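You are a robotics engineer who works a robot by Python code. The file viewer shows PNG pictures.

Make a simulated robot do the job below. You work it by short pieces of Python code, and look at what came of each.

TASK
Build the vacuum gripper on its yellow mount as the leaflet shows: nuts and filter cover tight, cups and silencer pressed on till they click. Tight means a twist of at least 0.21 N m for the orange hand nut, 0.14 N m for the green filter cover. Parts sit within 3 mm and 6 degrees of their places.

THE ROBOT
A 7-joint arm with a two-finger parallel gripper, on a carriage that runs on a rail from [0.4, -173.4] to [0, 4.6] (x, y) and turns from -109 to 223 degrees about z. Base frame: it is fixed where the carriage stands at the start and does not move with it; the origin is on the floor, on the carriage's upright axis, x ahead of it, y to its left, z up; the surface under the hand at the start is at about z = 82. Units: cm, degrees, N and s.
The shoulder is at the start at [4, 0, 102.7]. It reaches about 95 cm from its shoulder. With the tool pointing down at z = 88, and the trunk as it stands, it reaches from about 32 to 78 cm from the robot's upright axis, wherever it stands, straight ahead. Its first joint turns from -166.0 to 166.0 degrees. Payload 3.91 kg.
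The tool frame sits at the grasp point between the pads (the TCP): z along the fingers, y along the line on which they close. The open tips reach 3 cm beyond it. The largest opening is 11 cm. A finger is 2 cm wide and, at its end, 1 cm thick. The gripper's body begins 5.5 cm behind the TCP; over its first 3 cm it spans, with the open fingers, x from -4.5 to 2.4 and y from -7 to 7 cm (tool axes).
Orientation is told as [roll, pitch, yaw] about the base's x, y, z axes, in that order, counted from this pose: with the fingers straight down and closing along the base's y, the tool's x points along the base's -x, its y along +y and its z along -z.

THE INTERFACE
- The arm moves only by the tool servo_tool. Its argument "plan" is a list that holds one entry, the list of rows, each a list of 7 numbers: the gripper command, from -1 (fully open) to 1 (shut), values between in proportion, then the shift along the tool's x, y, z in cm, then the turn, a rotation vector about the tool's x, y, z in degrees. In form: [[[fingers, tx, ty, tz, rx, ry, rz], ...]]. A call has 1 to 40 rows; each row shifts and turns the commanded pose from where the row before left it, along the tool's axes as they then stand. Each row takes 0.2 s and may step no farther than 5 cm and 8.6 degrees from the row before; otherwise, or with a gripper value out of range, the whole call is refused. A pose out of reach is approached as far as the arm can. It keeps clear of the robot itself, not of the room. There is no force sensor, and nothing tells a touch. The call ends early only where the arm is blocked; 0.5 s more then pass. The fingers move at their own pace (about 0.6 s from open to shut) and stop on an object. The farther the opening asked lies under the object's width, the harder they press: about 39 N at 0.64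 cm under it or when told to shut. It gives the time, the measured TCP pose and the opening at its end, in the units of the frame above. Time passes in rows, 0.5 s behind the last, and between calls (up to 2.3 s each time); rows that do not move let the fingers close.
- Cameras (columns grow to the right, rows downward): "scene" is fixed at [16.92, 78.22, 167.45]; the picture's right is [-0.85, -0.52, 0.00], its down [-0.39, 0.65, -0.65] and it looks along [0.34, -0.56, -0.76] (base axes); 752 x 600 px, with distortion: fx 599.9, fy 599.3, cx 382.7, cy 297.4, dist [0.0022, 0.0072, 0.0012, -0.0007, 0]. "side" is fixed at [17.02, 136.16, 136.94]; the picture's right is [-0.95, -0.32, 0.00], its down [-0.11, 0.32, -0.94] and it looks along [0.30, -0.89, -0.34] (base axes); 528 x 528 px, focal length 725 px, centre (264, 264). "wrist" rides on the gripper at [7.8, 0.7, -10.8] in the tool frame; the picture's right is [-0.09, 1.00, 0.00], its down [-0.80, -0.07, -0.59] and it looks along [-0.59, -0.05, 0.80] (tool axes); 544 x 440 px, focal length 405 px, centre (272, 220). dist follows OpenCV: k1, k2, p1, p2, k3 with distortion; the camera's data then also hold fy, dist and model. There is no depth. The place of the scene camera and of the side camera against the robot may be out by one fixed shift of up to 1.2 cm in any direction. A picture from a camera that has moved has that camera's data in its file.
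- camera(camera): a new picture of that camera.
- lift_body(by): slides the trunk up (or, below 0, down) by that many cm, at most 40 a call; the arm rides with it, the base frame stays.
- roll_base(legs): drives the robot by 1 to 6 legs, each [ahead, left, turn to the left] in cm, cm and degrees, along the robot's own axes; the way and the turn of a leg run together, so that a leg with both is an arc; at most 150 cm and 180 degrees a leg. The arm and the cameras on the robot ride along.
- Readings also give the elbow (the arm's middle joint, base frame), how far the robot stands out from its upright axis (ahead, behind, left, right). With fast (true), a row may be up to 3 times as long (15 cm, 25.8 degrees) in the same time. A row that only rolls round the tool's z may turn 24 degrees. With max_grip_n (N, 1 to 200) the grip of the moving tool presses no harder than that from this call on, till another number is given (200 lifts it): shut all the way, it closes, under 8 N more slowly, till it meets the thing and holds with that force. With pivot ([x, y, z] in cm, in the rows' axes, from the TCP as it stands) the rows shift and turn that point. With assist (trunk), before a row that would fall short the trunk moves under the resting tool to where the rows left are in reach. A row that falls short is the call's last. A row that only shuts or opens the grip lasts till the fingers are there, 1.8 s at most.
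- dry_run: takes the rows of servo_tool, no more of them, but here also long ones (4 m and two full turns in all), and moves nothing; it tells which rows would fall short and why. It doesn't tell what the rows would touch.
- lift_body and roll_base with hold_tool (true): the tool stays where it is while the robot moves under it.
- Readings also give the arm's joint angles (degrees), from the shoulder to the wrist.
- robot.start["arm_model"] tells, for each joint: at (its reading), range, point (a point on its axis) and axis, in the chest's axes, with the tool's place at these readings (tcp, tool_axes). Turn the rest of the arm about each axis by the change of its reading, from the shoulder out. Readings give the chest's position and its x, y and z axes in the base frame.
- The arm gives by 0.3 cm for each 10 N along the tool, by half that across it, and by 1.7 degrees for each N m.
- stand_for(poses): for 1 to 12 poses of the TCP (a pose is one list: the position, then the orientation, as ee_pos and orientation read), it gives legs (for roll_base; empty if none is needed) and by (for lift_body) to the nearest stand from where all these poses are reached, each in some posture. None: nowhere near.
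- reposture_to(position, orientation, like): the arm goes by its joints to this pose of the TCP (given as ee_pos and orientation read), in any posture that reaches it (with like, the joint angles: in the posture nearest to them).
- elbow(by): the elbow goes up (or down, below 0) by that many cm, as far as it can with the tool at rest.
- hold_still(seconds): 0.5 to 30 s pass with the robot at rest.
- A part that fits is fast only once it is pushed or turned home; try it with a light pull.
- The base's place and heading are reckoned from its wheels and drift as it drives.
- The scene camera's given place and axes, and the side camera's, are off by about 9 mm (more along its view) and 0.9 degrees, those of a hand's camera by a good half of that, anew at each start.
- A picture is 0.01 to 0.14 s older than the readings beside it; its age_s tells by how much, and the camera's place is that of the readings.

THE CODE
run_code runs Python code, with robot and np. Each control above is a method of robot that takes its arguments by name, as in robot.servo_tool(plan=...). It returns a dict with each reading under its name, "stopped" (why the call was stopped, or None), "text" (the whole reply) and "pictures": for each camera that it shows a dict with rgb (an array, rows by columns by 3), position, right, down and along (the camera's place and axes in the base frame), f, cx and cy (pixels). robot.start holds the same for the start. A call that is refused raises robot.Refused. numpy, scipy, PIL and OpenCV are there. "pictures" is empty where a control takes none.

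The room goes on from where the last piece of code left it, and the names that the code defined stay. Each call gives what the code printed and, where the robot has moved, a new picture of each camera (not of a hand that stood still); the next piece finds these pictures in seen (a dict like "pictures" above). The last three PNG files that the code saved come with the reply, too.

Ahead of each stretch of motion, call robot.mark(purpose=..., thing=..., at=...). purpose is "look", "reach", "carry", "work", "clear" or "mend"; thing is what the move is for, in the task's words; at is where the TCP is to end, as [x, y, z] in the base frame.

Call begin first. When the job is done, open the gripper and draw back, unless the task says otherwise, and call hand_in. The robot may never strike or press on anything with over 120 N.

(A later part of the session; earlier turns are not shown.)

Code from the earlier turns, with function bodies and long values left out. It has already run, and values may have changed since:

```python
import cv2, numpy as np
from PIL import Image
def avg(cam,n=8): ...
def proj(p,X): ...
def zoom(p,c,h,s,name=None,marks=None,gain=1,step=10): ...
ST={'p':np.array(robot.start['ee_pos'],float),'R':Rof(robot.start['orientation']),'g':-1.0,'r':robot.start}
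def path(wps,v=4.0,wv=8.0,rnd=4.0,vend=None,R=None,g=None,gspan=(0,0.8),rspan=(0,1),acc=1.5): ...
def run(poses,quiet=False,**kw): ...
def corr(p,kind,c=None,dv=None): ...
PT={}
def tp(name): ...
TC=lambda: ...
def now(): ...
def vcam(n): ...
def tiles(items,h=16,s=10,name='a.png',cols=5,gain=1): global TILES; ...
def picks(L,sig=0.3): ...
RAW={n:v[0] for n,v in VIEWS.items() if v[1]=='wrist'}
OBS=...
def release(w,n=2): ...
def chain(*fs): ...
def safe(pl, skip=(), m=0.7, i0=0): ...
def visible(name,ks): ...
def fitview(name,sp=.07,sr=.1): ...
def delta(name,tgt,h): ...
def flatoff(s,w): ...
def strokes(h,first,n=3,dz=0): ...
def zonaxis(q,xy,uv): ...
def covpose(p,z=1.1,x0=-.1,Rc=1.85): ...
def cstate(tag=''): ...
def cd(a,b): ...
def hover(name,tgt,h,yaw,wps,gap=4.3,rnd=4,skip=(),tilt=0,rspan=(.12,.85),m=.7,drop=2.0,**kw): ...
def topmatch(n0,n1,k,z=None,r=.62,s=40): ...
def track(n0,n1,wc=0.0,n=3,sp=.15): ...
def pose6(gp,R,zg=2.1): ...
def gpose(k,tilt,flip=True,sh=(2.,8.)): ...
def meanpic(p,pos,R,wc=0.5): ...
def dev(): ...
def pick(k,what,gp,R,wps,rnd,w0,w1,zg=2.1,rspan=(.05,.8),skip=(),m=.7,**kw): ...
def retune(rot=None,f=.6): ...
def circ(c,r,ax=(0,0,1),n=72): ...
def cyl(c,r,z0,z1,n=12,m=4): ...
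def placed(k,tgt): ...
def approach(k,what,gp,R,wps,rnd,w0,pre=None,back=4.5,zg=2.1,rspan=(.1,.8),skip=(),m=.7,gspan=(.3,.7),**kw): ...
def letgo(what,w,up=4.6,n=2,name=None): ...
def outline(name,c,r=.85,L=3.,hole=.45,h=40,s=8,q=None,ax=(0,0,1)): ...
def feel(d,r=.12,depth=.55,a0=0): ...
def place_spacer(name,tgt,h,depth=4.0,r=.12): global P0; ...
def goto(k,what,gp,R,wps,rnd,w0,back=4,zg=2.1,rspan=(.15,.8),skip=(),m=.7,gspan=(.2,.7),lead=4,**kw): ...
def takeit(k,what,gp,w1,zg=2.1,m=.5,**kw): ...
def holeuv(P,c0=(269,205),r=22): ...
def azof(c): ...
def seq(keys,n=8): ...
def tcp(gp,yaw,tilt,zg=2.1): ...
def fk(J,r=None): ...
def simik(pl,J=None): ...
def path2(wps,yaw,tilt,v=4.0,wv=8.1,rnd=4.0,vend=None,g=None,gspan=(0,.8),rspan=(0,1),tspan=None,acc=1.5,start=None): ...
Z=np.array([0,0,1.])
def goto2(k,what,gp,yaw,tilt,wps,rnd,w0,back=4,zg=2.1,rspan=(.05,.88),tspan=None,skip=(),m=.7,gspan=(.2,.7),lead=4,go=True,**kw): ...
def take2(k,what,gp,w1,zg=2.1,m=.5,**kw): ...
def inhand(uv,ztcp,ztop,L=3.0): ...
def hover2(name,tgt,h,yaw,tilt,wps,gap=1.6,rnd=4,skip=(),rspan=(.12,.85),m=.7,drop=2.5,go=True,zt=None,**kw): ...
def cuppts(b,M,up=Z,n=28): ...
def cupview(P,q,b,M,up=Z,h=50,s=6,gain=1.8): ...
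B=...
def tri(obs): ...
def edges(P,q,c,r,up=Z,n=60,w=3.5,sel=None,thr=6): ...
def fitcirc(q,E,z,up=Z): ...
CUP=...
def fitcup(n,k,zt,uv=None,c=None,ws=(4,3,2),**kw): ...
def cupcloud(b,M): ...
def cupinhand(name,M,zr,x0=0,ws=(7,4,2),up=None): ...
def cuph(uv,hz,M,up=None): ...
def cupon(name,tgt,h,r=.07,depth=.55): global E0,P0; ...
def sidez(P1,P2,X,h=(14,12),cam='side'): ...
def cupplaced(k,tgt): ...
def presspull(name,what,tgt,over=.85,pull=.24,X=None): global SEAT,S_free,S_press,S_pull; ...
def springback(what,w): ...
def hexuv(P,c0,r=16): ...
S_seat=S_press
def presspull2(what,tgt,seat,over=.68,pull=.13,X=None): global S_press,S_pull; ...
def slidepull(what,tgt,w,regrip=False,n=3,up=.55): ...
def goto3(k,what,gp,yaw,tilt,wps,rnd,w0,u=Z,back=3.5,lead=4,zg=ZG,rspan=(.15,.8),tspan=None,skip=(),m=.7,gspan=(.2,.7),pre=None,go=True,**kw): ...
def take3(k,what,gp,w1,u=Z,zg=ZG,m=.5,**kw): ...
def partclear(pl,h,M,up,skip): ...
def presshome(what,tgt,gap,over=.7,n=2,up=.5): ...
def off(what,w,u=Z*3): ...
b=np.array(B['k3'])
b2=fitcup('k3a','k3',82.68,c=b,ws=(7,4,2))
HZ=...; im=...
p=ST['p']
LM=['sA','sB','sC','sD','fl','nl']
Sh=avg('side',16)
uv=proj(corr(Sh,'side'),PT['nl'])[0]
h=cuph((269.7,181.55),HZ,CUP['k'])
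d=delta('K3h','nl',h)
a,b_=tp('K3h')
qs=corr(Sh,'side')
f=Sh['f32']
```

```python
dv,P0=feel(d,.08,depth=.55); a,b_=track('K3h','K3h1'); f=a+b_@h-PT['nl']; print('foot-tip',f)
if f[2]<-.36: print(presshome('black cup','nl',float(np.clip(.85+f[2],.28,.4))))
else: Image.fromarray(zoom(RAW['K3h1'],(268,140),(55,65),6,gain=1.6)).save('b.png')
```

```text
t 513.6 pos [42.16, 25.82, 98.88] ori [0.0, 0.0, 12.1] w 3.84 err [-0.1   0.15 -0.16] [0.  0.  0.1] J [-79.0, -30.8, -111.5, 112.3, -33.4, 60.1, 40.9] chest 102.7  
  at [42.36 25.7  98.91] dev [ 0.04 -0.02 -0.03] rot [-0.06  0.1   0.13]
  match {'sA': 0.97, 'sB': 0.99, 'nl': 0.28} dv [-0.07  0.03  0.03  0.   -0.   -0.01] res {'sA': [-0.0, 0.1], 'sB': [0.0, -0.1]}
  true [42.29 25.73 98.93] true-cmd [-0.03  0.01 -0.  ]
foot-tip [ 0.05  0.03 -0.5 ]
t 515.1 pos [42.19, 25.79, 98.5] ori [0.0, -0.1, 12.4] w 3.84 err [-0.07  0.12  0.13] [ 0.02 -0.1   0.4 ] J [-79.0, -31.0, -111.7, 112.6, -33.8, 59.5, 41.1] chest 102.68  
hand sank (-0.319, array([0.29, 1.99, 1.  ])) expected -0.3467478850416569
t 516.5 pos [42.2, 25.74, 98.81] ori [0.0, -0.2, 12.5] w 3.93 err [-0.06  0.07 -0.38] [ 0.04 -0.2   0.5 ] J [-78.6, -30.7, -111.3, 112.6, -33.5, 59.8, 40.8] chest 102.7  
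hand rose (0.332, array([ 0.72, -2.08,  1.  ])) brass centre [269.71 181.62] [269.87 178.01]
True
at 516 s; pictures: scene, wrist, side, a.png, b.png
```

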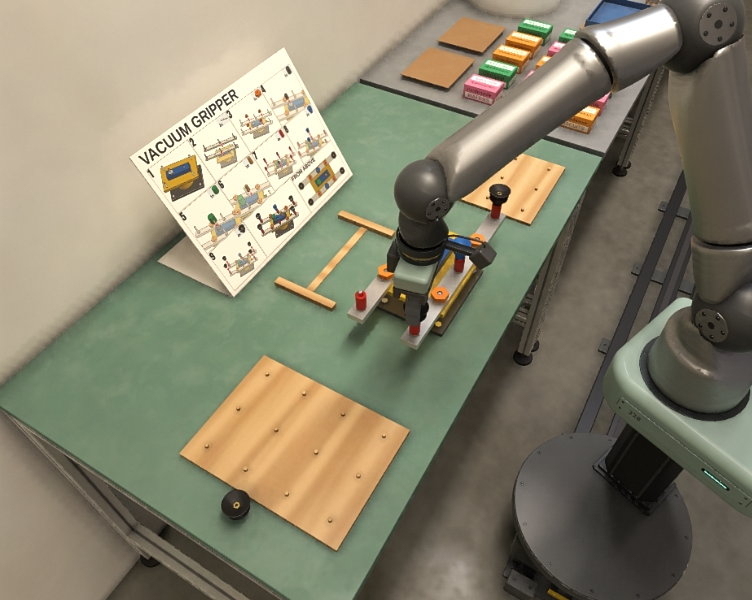

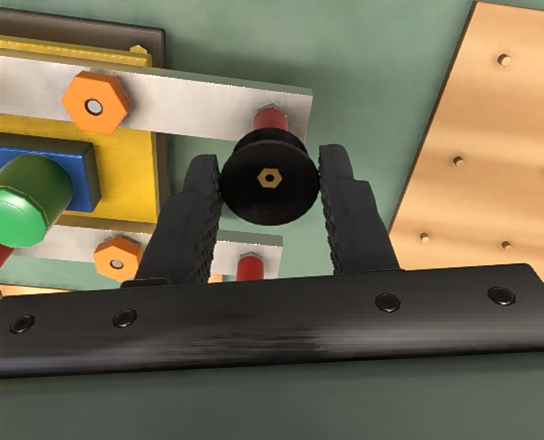

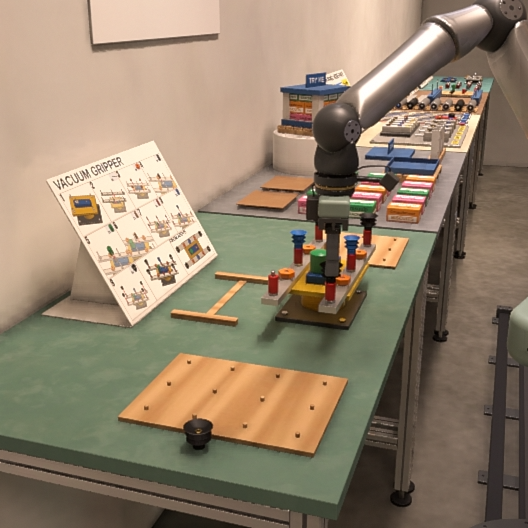

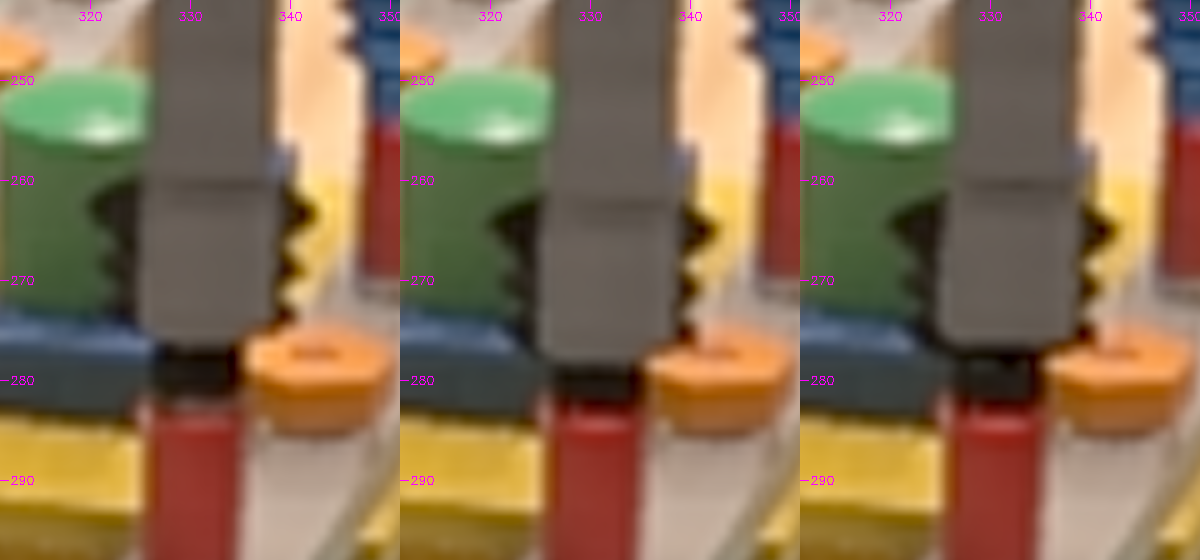

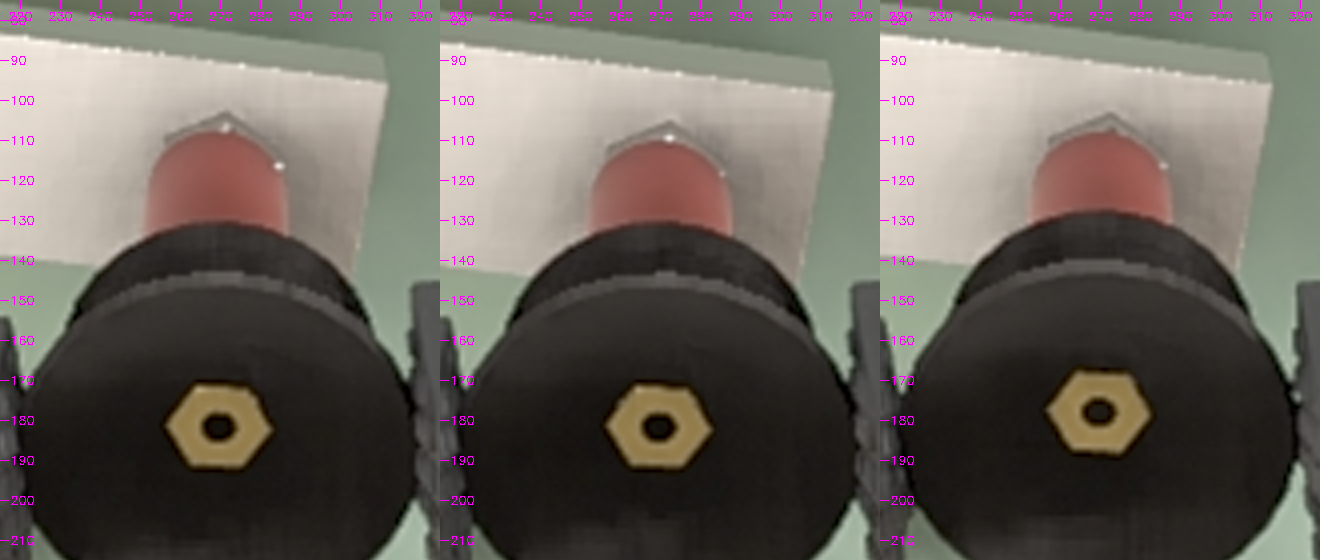

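```python
cupplaced('k3','nl'); off('black cup',5.7,Z*3.2)
OFF=np.array([-.03,.1,-.13]); p=ST['p']; b=np.array(B['k4'])
goto3('k4','black cup',b+Z*3.05,32,10,[p+[1.5,6,.3]],[3],5.7,rspan=(.1,.75),m=1.5)
b2=fitcup('k4a','k4',81.93,c=b,ws=(7,4,2))
im=cupview(RAW['k4a'],vcam('k4a'),b2,CUP['k'],h=64,s=5)
if np.linalg.norm(b2-b)<.45:
    take3('k4','black cup',b2+Z*3.05,4.3); up=ST['R'].T@Z; uv=hexuv(RAW['k4g'],(269,175),20); HZ=.5*(ST['r']['ee_pos'][2]+now()[0][2])-81.93; h=cuph(uv,HZ,CUP['k'],up); print(uv,HZ,h)
    im=np.hstack([im,cupview(RAW['k4g'],TC(),h,CUP['k'],up=up,h=64,s=5)])
Image.fromarray(im).save('a.png')
```

```text
t 517.8 pos [42.09, 25.89, 102.21] ori [0.0, -0.2, 11.8] w 5.74 err [-0.17  0.22 -0.18] [ 0.04 -0.2  -0.2 ] J [-76.0, -28.2, -107.9, 110.1, -30.2, 63.8, 38.8] chest 102.7  
13 rows [('k4', (2.54, 0)), ('Cnl', (2.79, 1)), ('NL', (5.01, 1)), ('FL', (8.5, 1))] every row is in reach
t 520.9 pos [51.2, 60.62, 90.53] ori [-0.2, -9.7, 32.1] w 5.74 err [-0.11 -0.01  0.05] [-0.33  0.15  0.07] J [-135.3, -66.5, -126.2, 54.2, -55.3, 70.3, 37.5] chest 102.67  
  elbow [32.15, 26.59, 115.97]
  at [51.23 60.52 90.59] dev [-0.05 -0.21  0.24] rot [-0.18  0.3   0.11]
k4 k4a [51.55 60.94  1.96] 0.008 56
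6 rows [('Cnl', (24.35, 6)), ('barN', (25.71, 6)), ('NL', (25.72, 6)), ('barF', (26.86, 4))] every row is in reach
t 523.2 pos [51.09, 60.78, 87.0] ori [-0.2, -9.7, 32.1] w 3.61 err [-0.21  0.08  0.02] [-0.33  0.15  0.07] J [-135.5, -69.0, -127.1, 55.5, -56.8, 67.2, 38.8] chest 102.67  
  elbow [32.79, 26.97, 114.17]
  at [51.11 60.74 87.09] dev [-0.17 -0.05  0.24] rot [-0.13  0.28  0.11]
[269.55 177.18] 5.11511342830768 [ 0.34 -0.03  5.13]
at 523 s; pictures: scene, wrist, side, a.png
```

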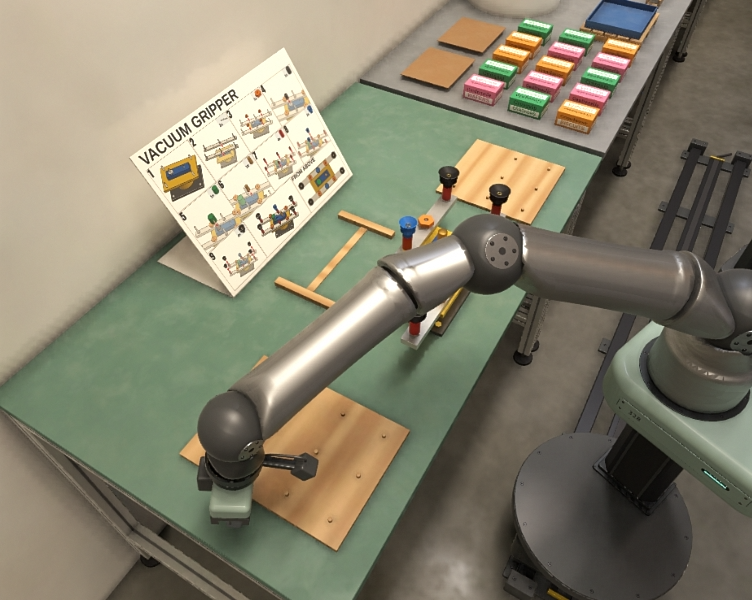

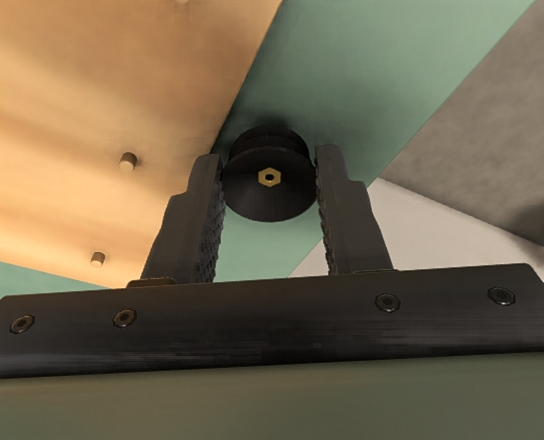

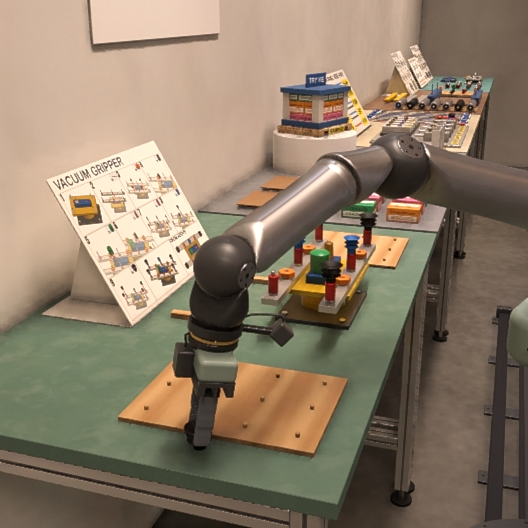

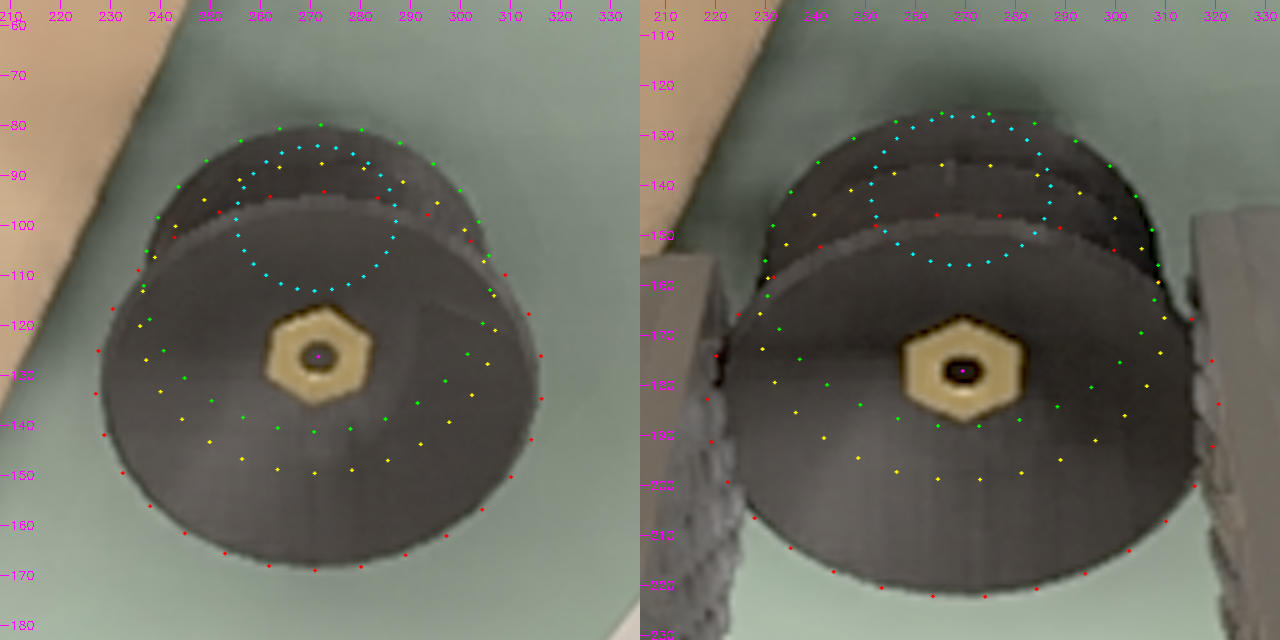

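```python
p=ST['p']; OFF=np.array([.06,.08,-.1]); robot.mark(purpose='carry',thing='black cup',at=[52.0,25.5,98.7])
hover2('K4h','fl',h,10,10,[p+[0,-.5,13],[52,33,104]],rnd=[7,6],skip=['k4'],gap=2.8,drop=1.2,rspan=(.25,.85),m=1.0)
LM=['sA','sB','sC','sD','fl']
print(hexuv(RAW['K4h'],(269,177),20)); tiles(visible('K4h',LM),h=16,s=10,cols=4)
Sh=avg('side',16); uv=proj(corr(Sh,'side'),PT['fl'])[0]; Image.fromarray(zoom(Sh,uv-[0,8],(22,32),14,gain=1.3)).save('b.png')
f=Sh['f32']; print(np.arange(265,282))
for v in (251,253,255,256,257,258,259,272,273,274,275,276): print(v,np.round(f[v,265:282].mean(1)).astype(int))
```

```text
18 rows [('FL', (4.97, 0)), ('Cnl', (7.48, 0)), ('n1', (9.34, 1)), ('barF', (9.35, 0))] every row is in reach
lowest point of the part on the way [[52.0, 61.0, 89.0], [52.0, 52.0, 96.0], [52.0, 41.0, 98.0], [53.0, 30.0, 99.0], [53.0, 26.0, 98.0], [53.0, 26.0, 97.0]]
t 527.0 pos [51.9, 25.59, 102.25] ori [0.1, -10.2, 10.0] w 3.61 err [-0.07  0.13 -0.23] [ 0.13 -0.18  0.02] J [-83.3, -33.7, -116.7, 99.2, -39.3, 59.7, 39.3] chest 102.64  
  elbow [23.17, 1.31, 133.47]
  at [ 51.92  25.6  102.44] dev [-0.11  0.06  0.06] rot [-0.    0.01 -0.01]
[269.54 177.17]
[265 266 267 268 269 270 271 272 273 274 275 276 277 278 279 280 281]
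251 [144 146 151 154  84  21   4   7   8  10   9   7   3  60 142 152 146]
253 [141 140 144 149  81  18   6   8   8   8   7   8   2  59 142 149 143]
255 [140 140 142 144 117  73  58  58  48  37  46  51  71 106 147 146 143]
256 [140 140 141 143 147 148 140 137 121 105 119 127 152 150 147 144 144]
257 [139 139 140 142 144 146 145 146 145 144 147 146 149 146 144 144 144]
258 [138 138 138 138 139 141 143 144 145 146 146 147 145 143 142 143 142]
259 [138 138 138 138 138 138 139 139 139 140 140 140 140 140 141 141 141]
272 [144 146 147 149 152 143  88  76  73  83 139 146 143 108  98 140 154]
273 [146 147 150 156 158 146  82  64  67  84 141 152 151 115  82  95 110]
274 [145 147 152 153 135 109  68  63  64  69 105 127 142 116  86  76  65]
275 [145 149 151 107  73  65  63  50  50  59  62  84  96  93  88  79  60]
276 [151 155 159  95  53  70  88  66  68  88  86  83  71  67  87  83  63]
at 527 s; pictures: scene, wrist, side, a.png, b.png
```

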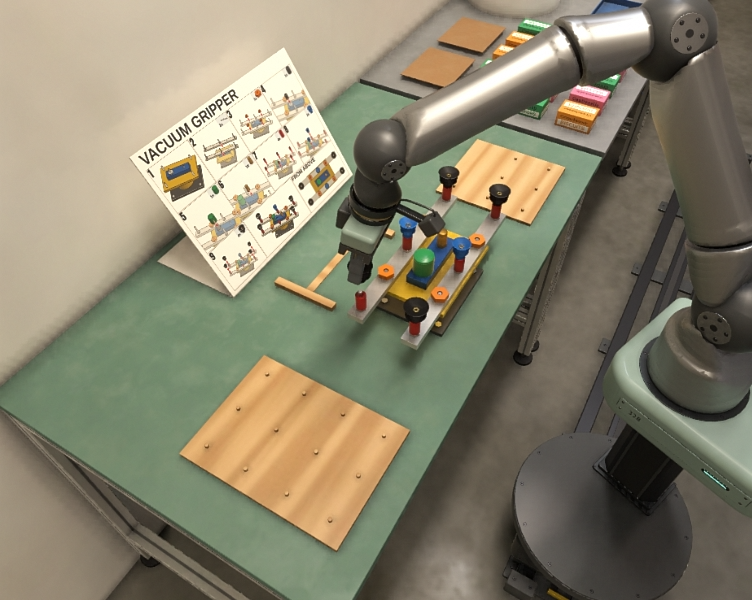

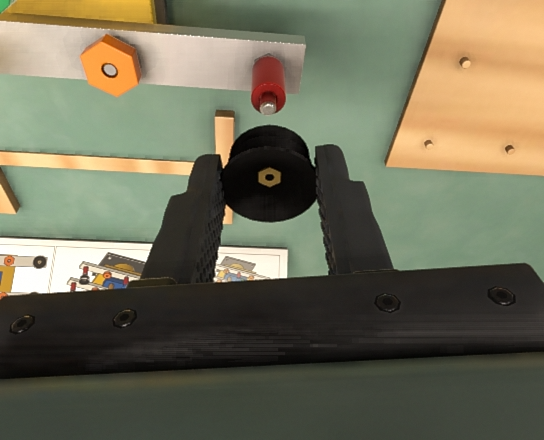

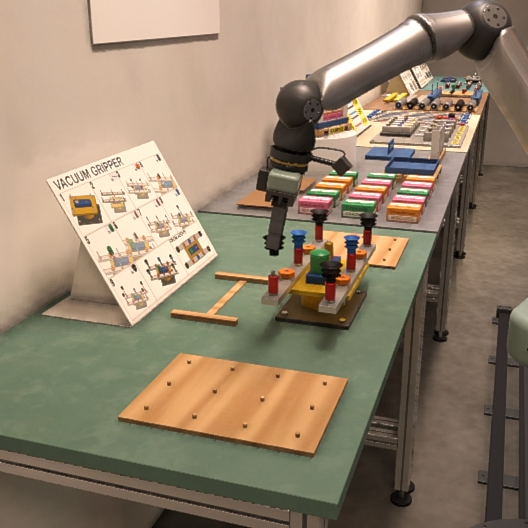

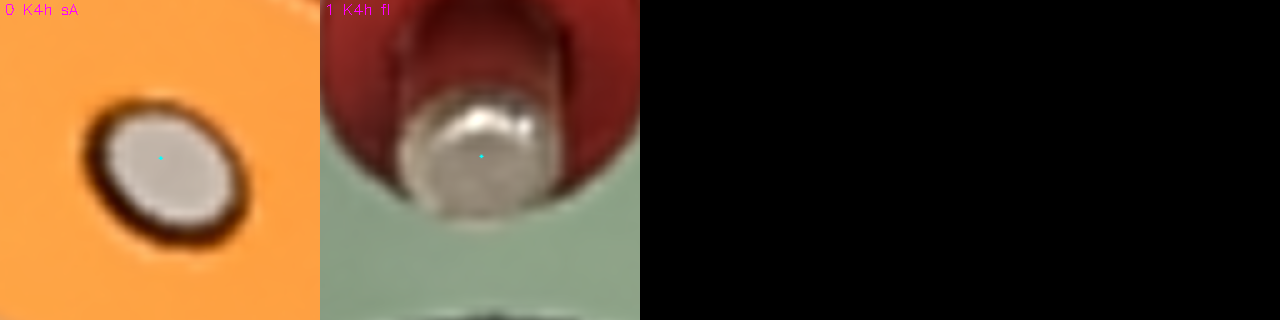

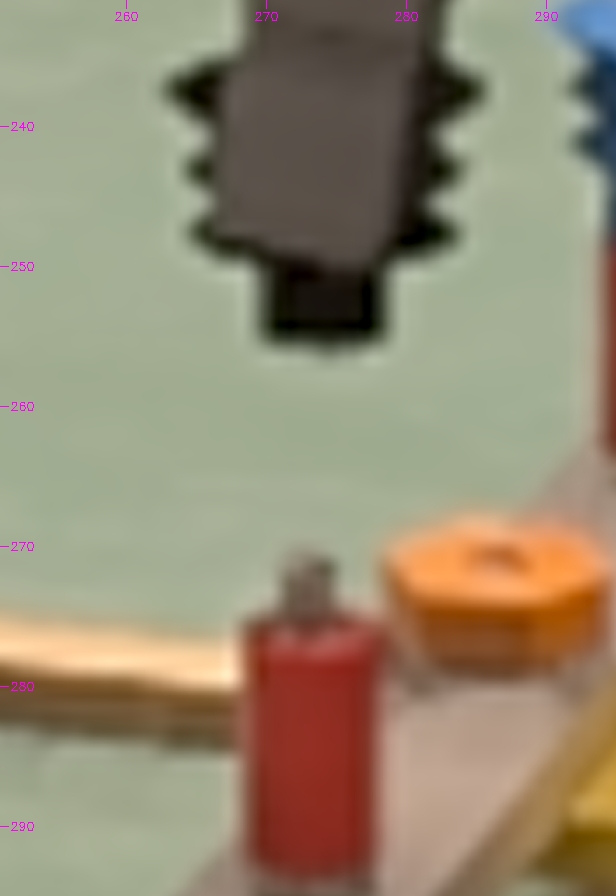

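```python
picks([(169,168),(480,172)]); fitview('K4h',sp=.1,sr=.1); d=delta('K4h','fl',h); a,b_=tp('K4h'); print('true-cmd',a-ST['p'])
qs=corr(Sh,'side'); us=proj(qs,PT['fl']-Z*.5)[0,0]; un=proj(qs,PT['fl']-d+Z*.4)[0,0]; gx=proj(qs,PT['fl']+[1,0,0])[0,0]-proj(qs,PT['fl'])[0,0]
ex=((274.12-273.03)-(un-us))/gx; print('side minus wrist, foot x',ex); assert abs(ex)<.25
e=np.array([np.cos(np.radians(10)),np.sin(np.radians(10)),0]); d=d-e*ex*.7; print(d)
dv,P0=feel(d,.08,depth=.55); a,b_=track('K4h','K4h1'); f=a+b_@h-PT['fl']; print('foot-tip',f)
S1=avg('side',10); print('hand sank',sidez(Sh,S1,ST['p']-ST['R'][:,2]*14+Z*3,h=(9,8)))
if f[2]<-.36: print(presshome('black cup','fl',float(np.clip(.85+f[2],.28,.4)),up=.6))
else: Image.fromarray(zoom(S1,uv-[0,8],(22,32),14,gain=1.3)).save('b.png')
```

```text
dv [-0.09  0.    0.03 -0.06  0.    0.05] res {'sA': [-0.1, 0.2], 'fl': [0.1, -0.2]}
delta [ 0.16 -0.03 -2.86]
true-cmd [-0.09  0.11 -0.04]
side minus wrist, foot x -0.030642154912706717
[ 0.18 -0.03 -2.86]
t 529.9 pos [52.22, 25.64, 98.98] ori [0.1, -10.2, 10.1] w 3.61 err [ 0.07  0.21 -0.1 ] [ 0.13 -0.18  0.12] J [-84.9, -36.2, -119.2, 101.3, -42.5, 56.1, 41.6] chest 102.64  
  at [52.25 25.53 98.89] dev [ 0.04  0.02 -0.09] rot [ 0.02 -0.03  0.11]
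  match {'sA': 0.99, 'fl': 0.0} dv [-0.05 -0.06 -0.   -0.01  0.01 -0.01] res {'sA': [-0.0, -0.0]}
  true [52.2  25.47 98.88] true-cmd [-0.01 -0.05 -0.1 ]
foot-tip [ 0.17 -0.07 -0.7 ]
hand sank (0.715, array([ 1.54, -4.44,  1.09]))
t 531.3 pos [52.17, 25.67, 98.62] ori [-0.3, -10.0, 10.2] w 3.61 err [-0.01  0.23  0.14] [-0.29 -0.05  0.15] J [-85.3, -36.4, -119.5, 101.4, -43.0, 56.1, 42.0] chest 102.63  
hand sank (-0.421, array([0.69, 2.57, 1.  ])) expected -0.28
t 532.8 pos [52.19, 25.56, 99.23] ori [0.2, -9.9, 10.1] w 3.68 err [ 0.04  0.13 -0.17] [0.18 0.13 0.13] J [-84.8, -36.3, -118.9, 101.0, -42.3, 56.5, 41.4] chest 102.64  
hand rose (0.601, array([-1.19, -3.67,  1.  ])) brass centre [269.53 177.2 ] [269.12 167.48]
True
at 533 s; pictures: scene, wrist, side, a.png, b.png
```

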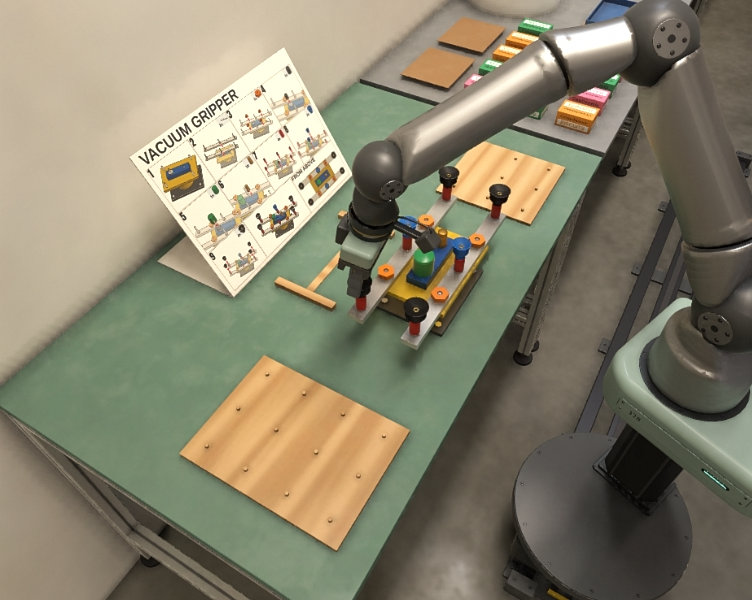

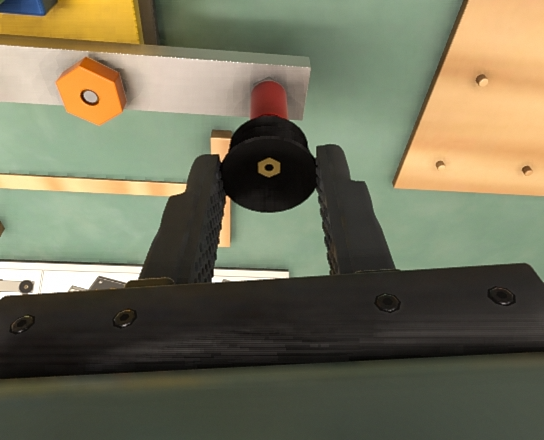

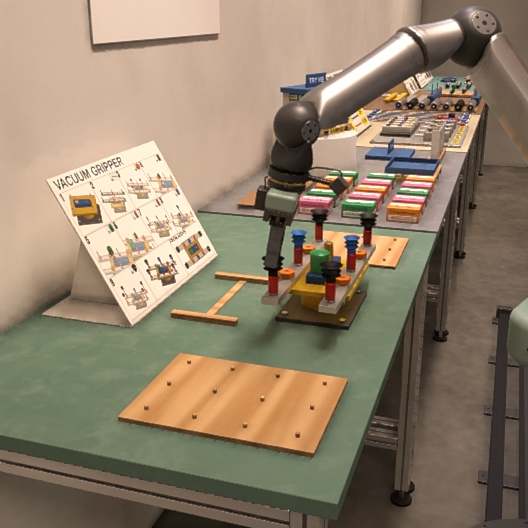

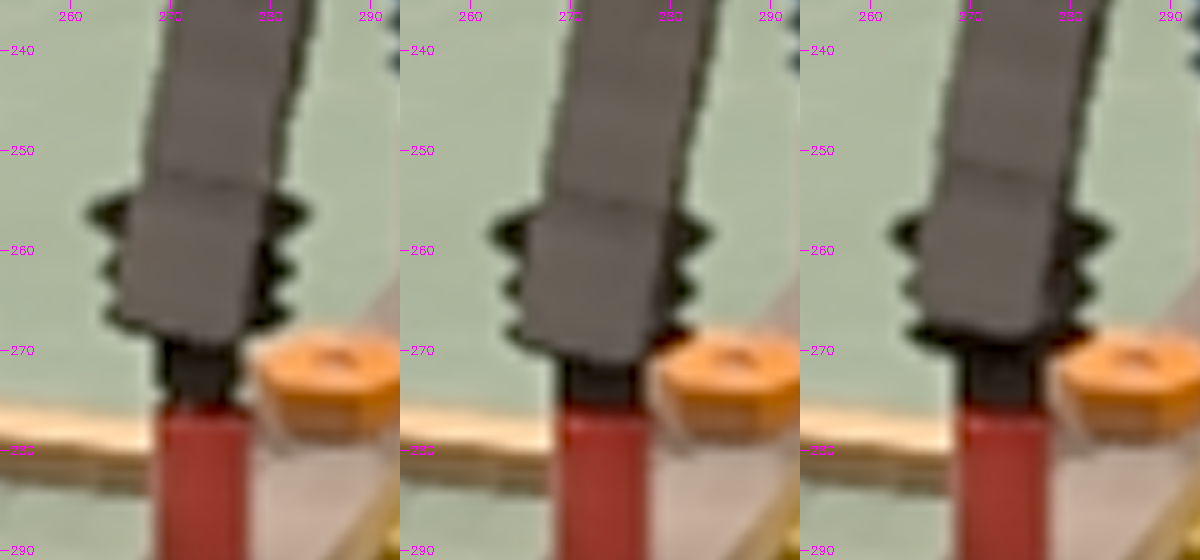

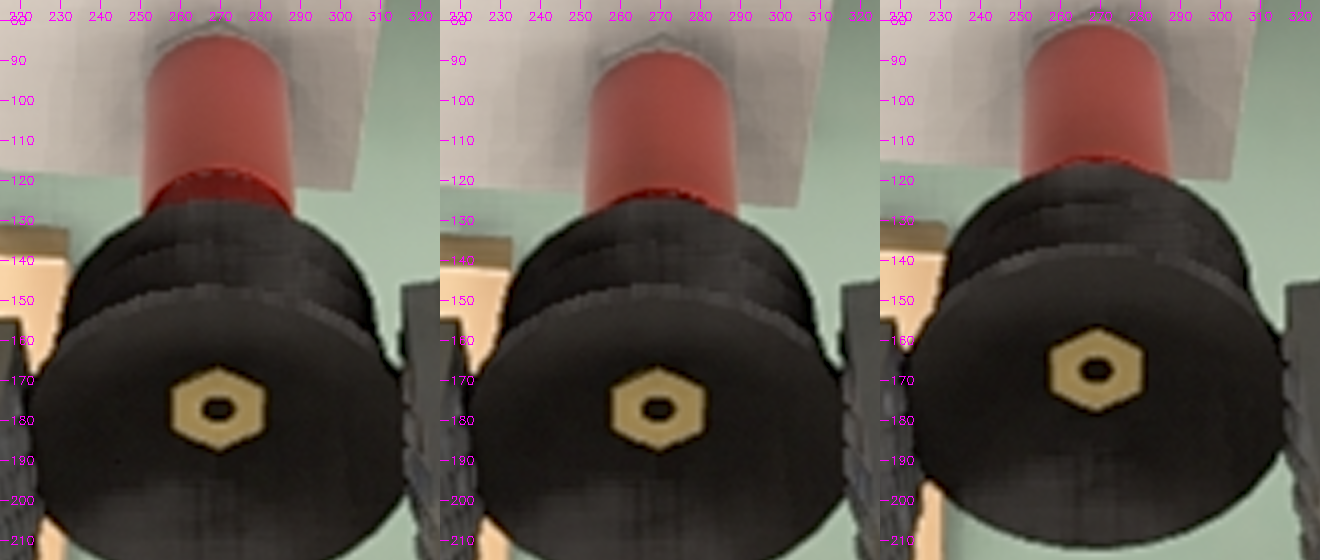

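```python
cupplaced('k4','fl'); p=ST['p'].copy(); E=p+[-6,0,14]
pl=chain(lambda:release(6.5,1),lambda:path([p+[-.7,-.1,5],E],g=-1,gspan=(.3,.9),rnd=3)); safe(pl,['Cfl','FL'],1.0)
robot.mark(purpose='clear',thing='vacuum gripper',at=[float(v) for v in E]); run(pl,max_grip_n=200)
Ps=avg('side',12); Pc=avg('scene',12)
zoom(Ps,(318,268),(72,66),8,name='a.png',gain=1.2,step=1000); zoom(Pc,(428,255),(105,100),5,name='b.png',gain=1.1,step=1000); zoom(Pc,(245,175),(118,125),5,name='c.png',step=1000);
```

```text
8 rows [('n1', (5.51, 1)), ('barF', (6.28, 1)), ('Cnl', (7.03, 0)), ('cover', (7.71, 1))] every row is in reach
t 535.1 pos [46.28, 25.77, 113.42] ori [0.0, -10.1, 9.9] w 10.98 err [0.13 0.34 0.02] [ 0.02 -0.1  -0.1 ] J [-71.1, -20.8, -104.1, 97.9, -26.1, 69.0, 32.8] chest 102.63
at 535 s; pictures: scene, wrist, side, a.png, b.png, c.png
```

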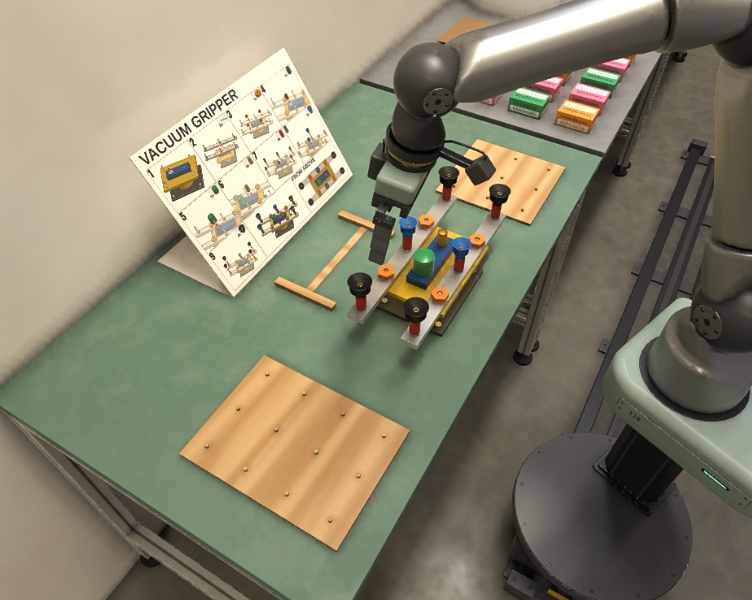

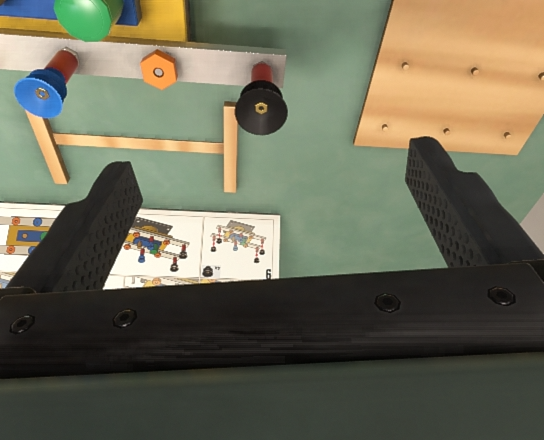

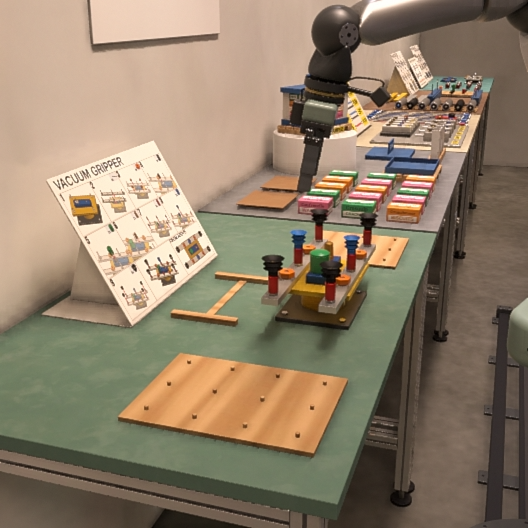

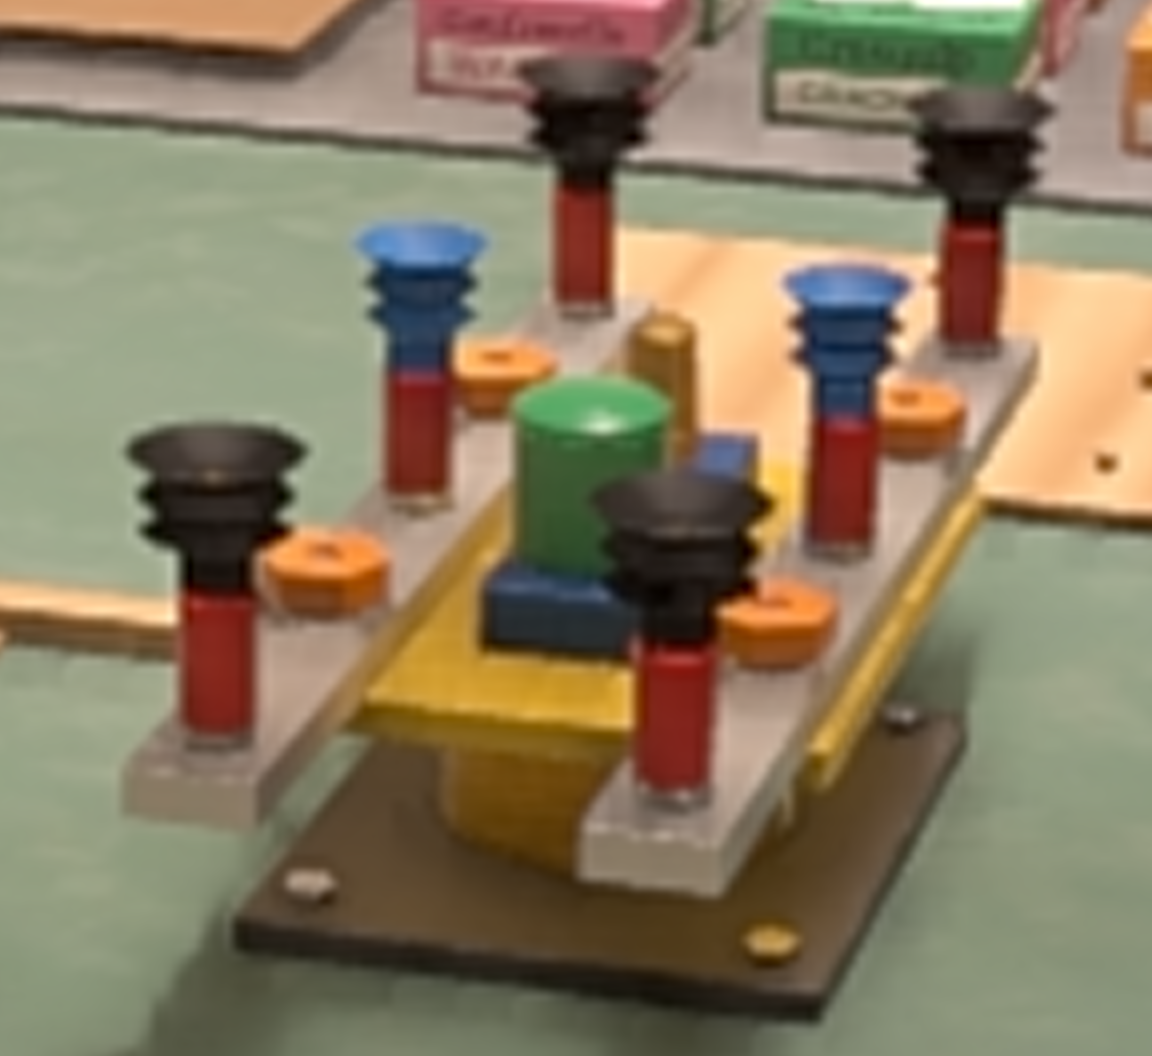

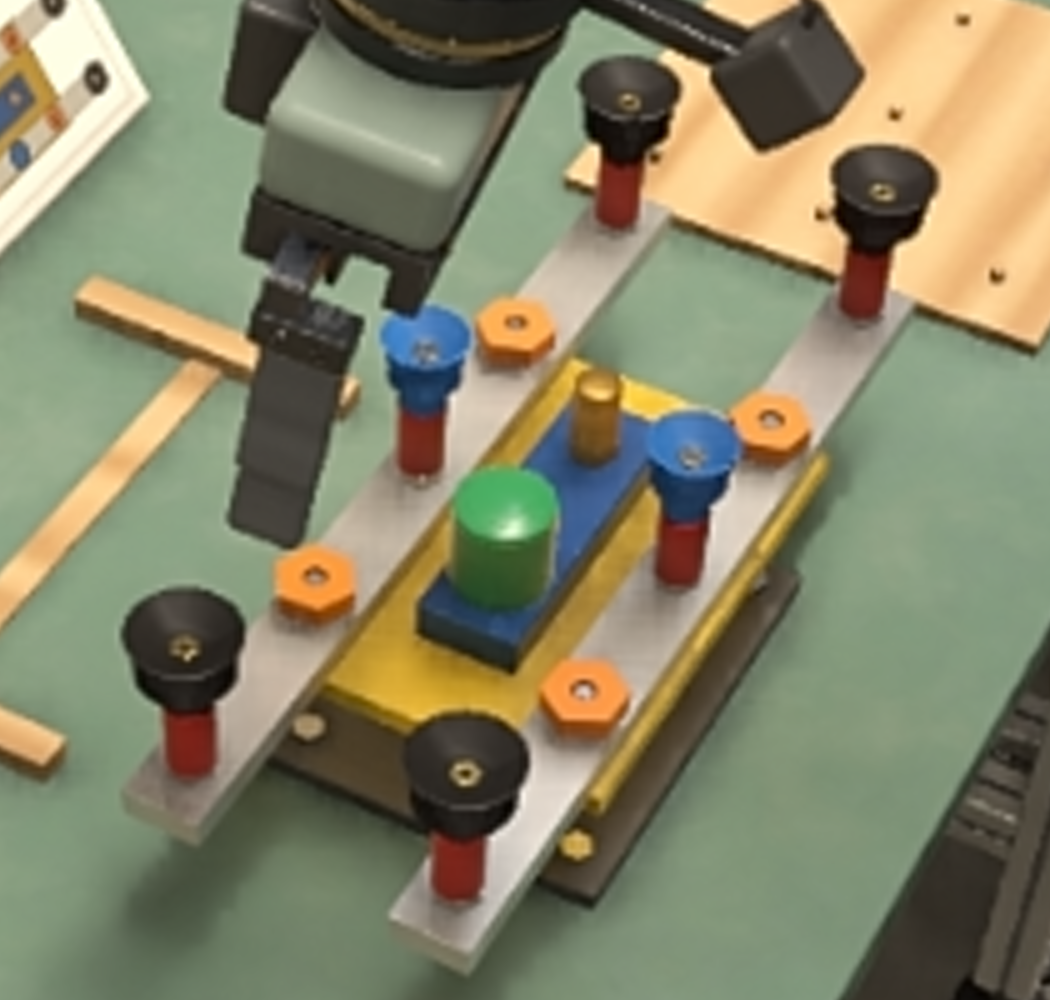

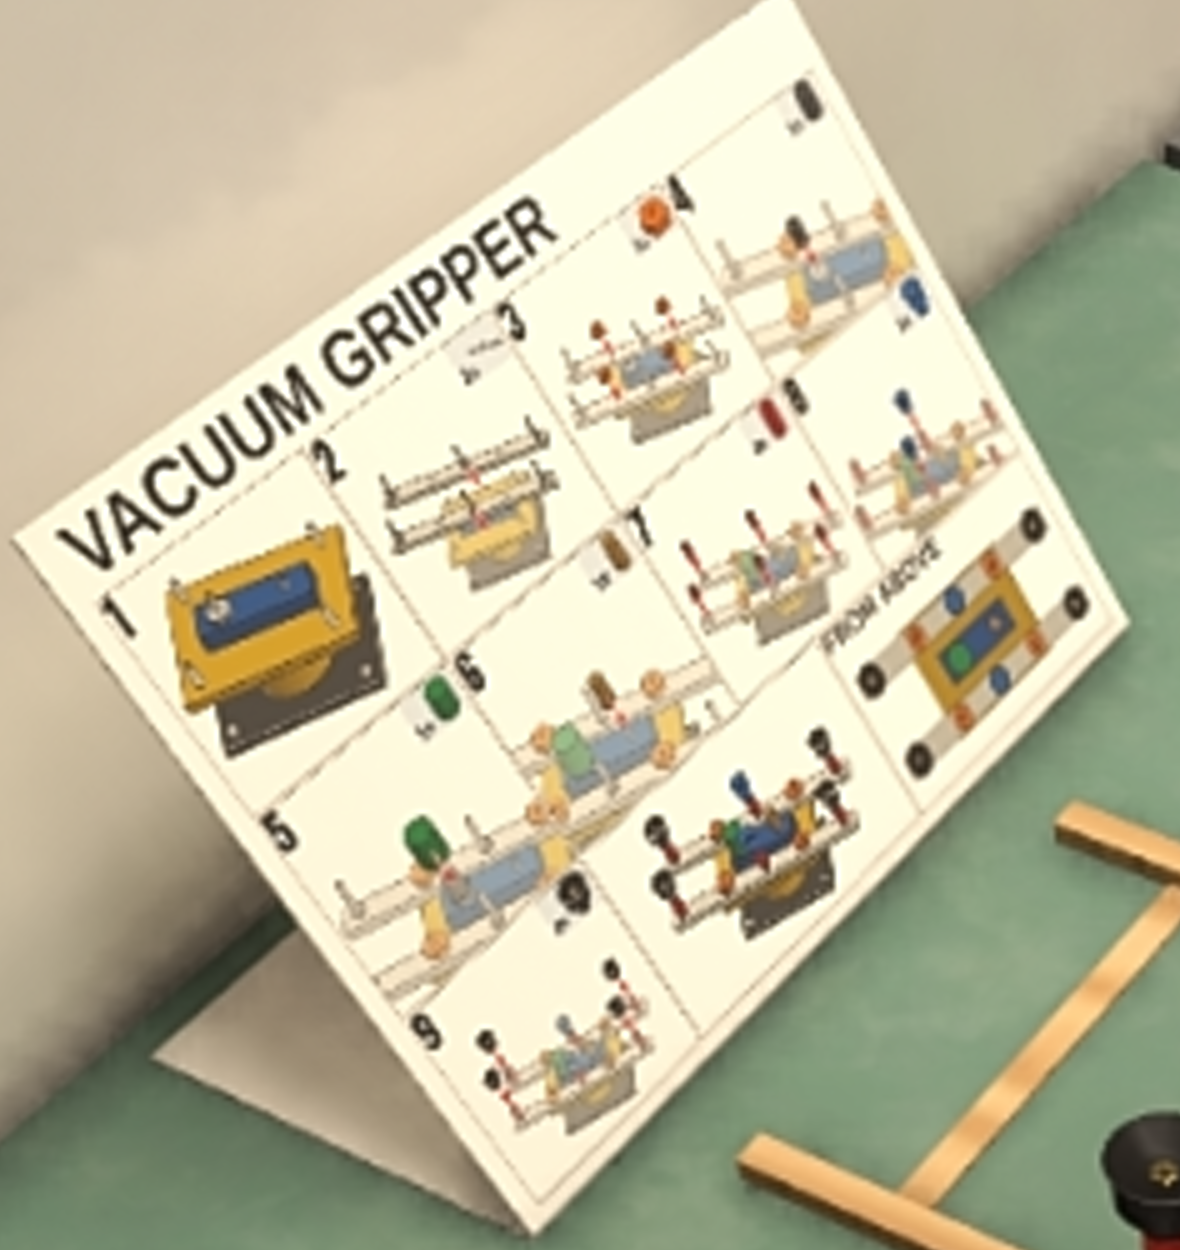

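```python
qs=corr(Ps,'side')
ims=[cupview(Ps,qs,np.r_[PT[t][:2],93.6],CUP[k],h=18,s=11,gain=1.5) for t,k in(('fr','k'),('fm','u'),('fl','k'),('nr','k'),('nm','u'),('nl','k'))]
Image.fromarray(np.vstack([np.hstack(ims[:3]),np.hstack(ims[3:])])).save('a.png')
print('silencer shift since first blue cup',sidez(S_seat,Ps,[47.56,5.99,93.6],h=(4,5)),'cover',sidez(S_seat,Ps,[47.52,13.19,94.0],h=(7,3)))
```

```text
silencer shift since first blue cup (-0.014, array([0.02, 0.07, 0.99])) cover (0.005, array([ 0.03, -0.02,  1.07]))
at 535 s; pictures: a.png
```

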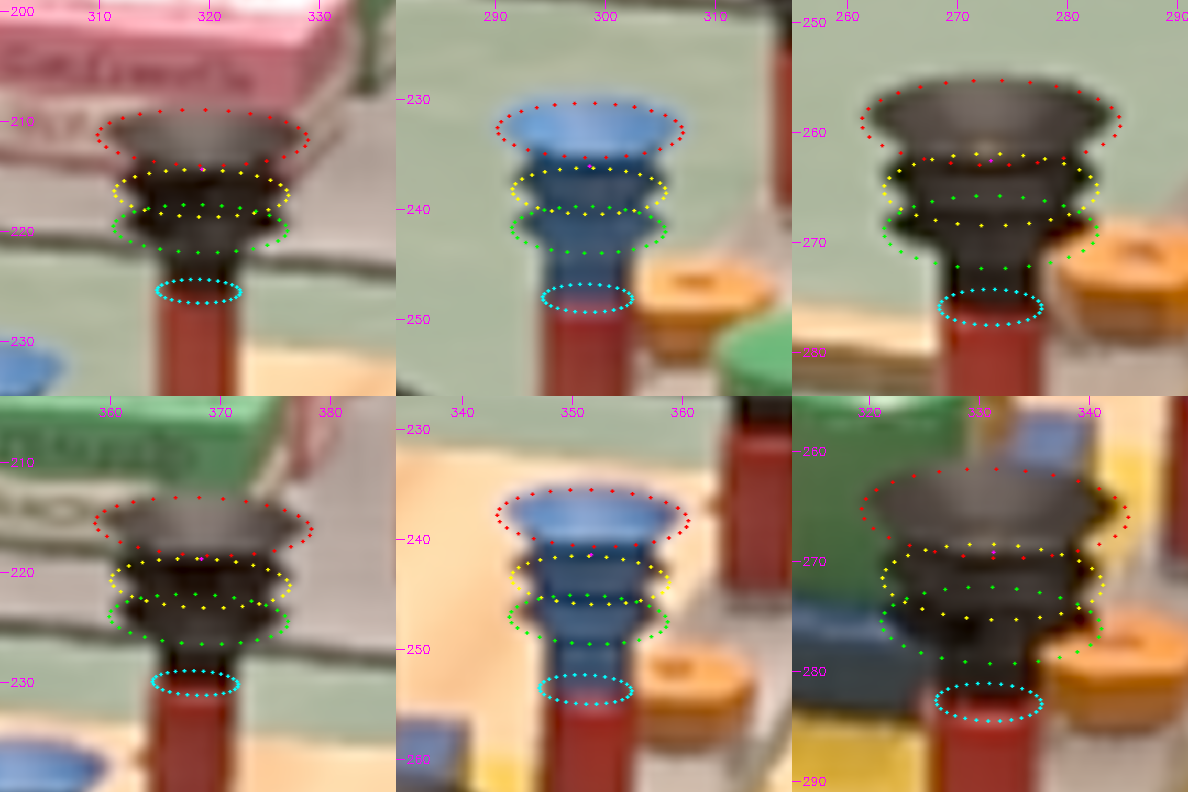

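Request:
hand_in()

```text
Handed in.
```

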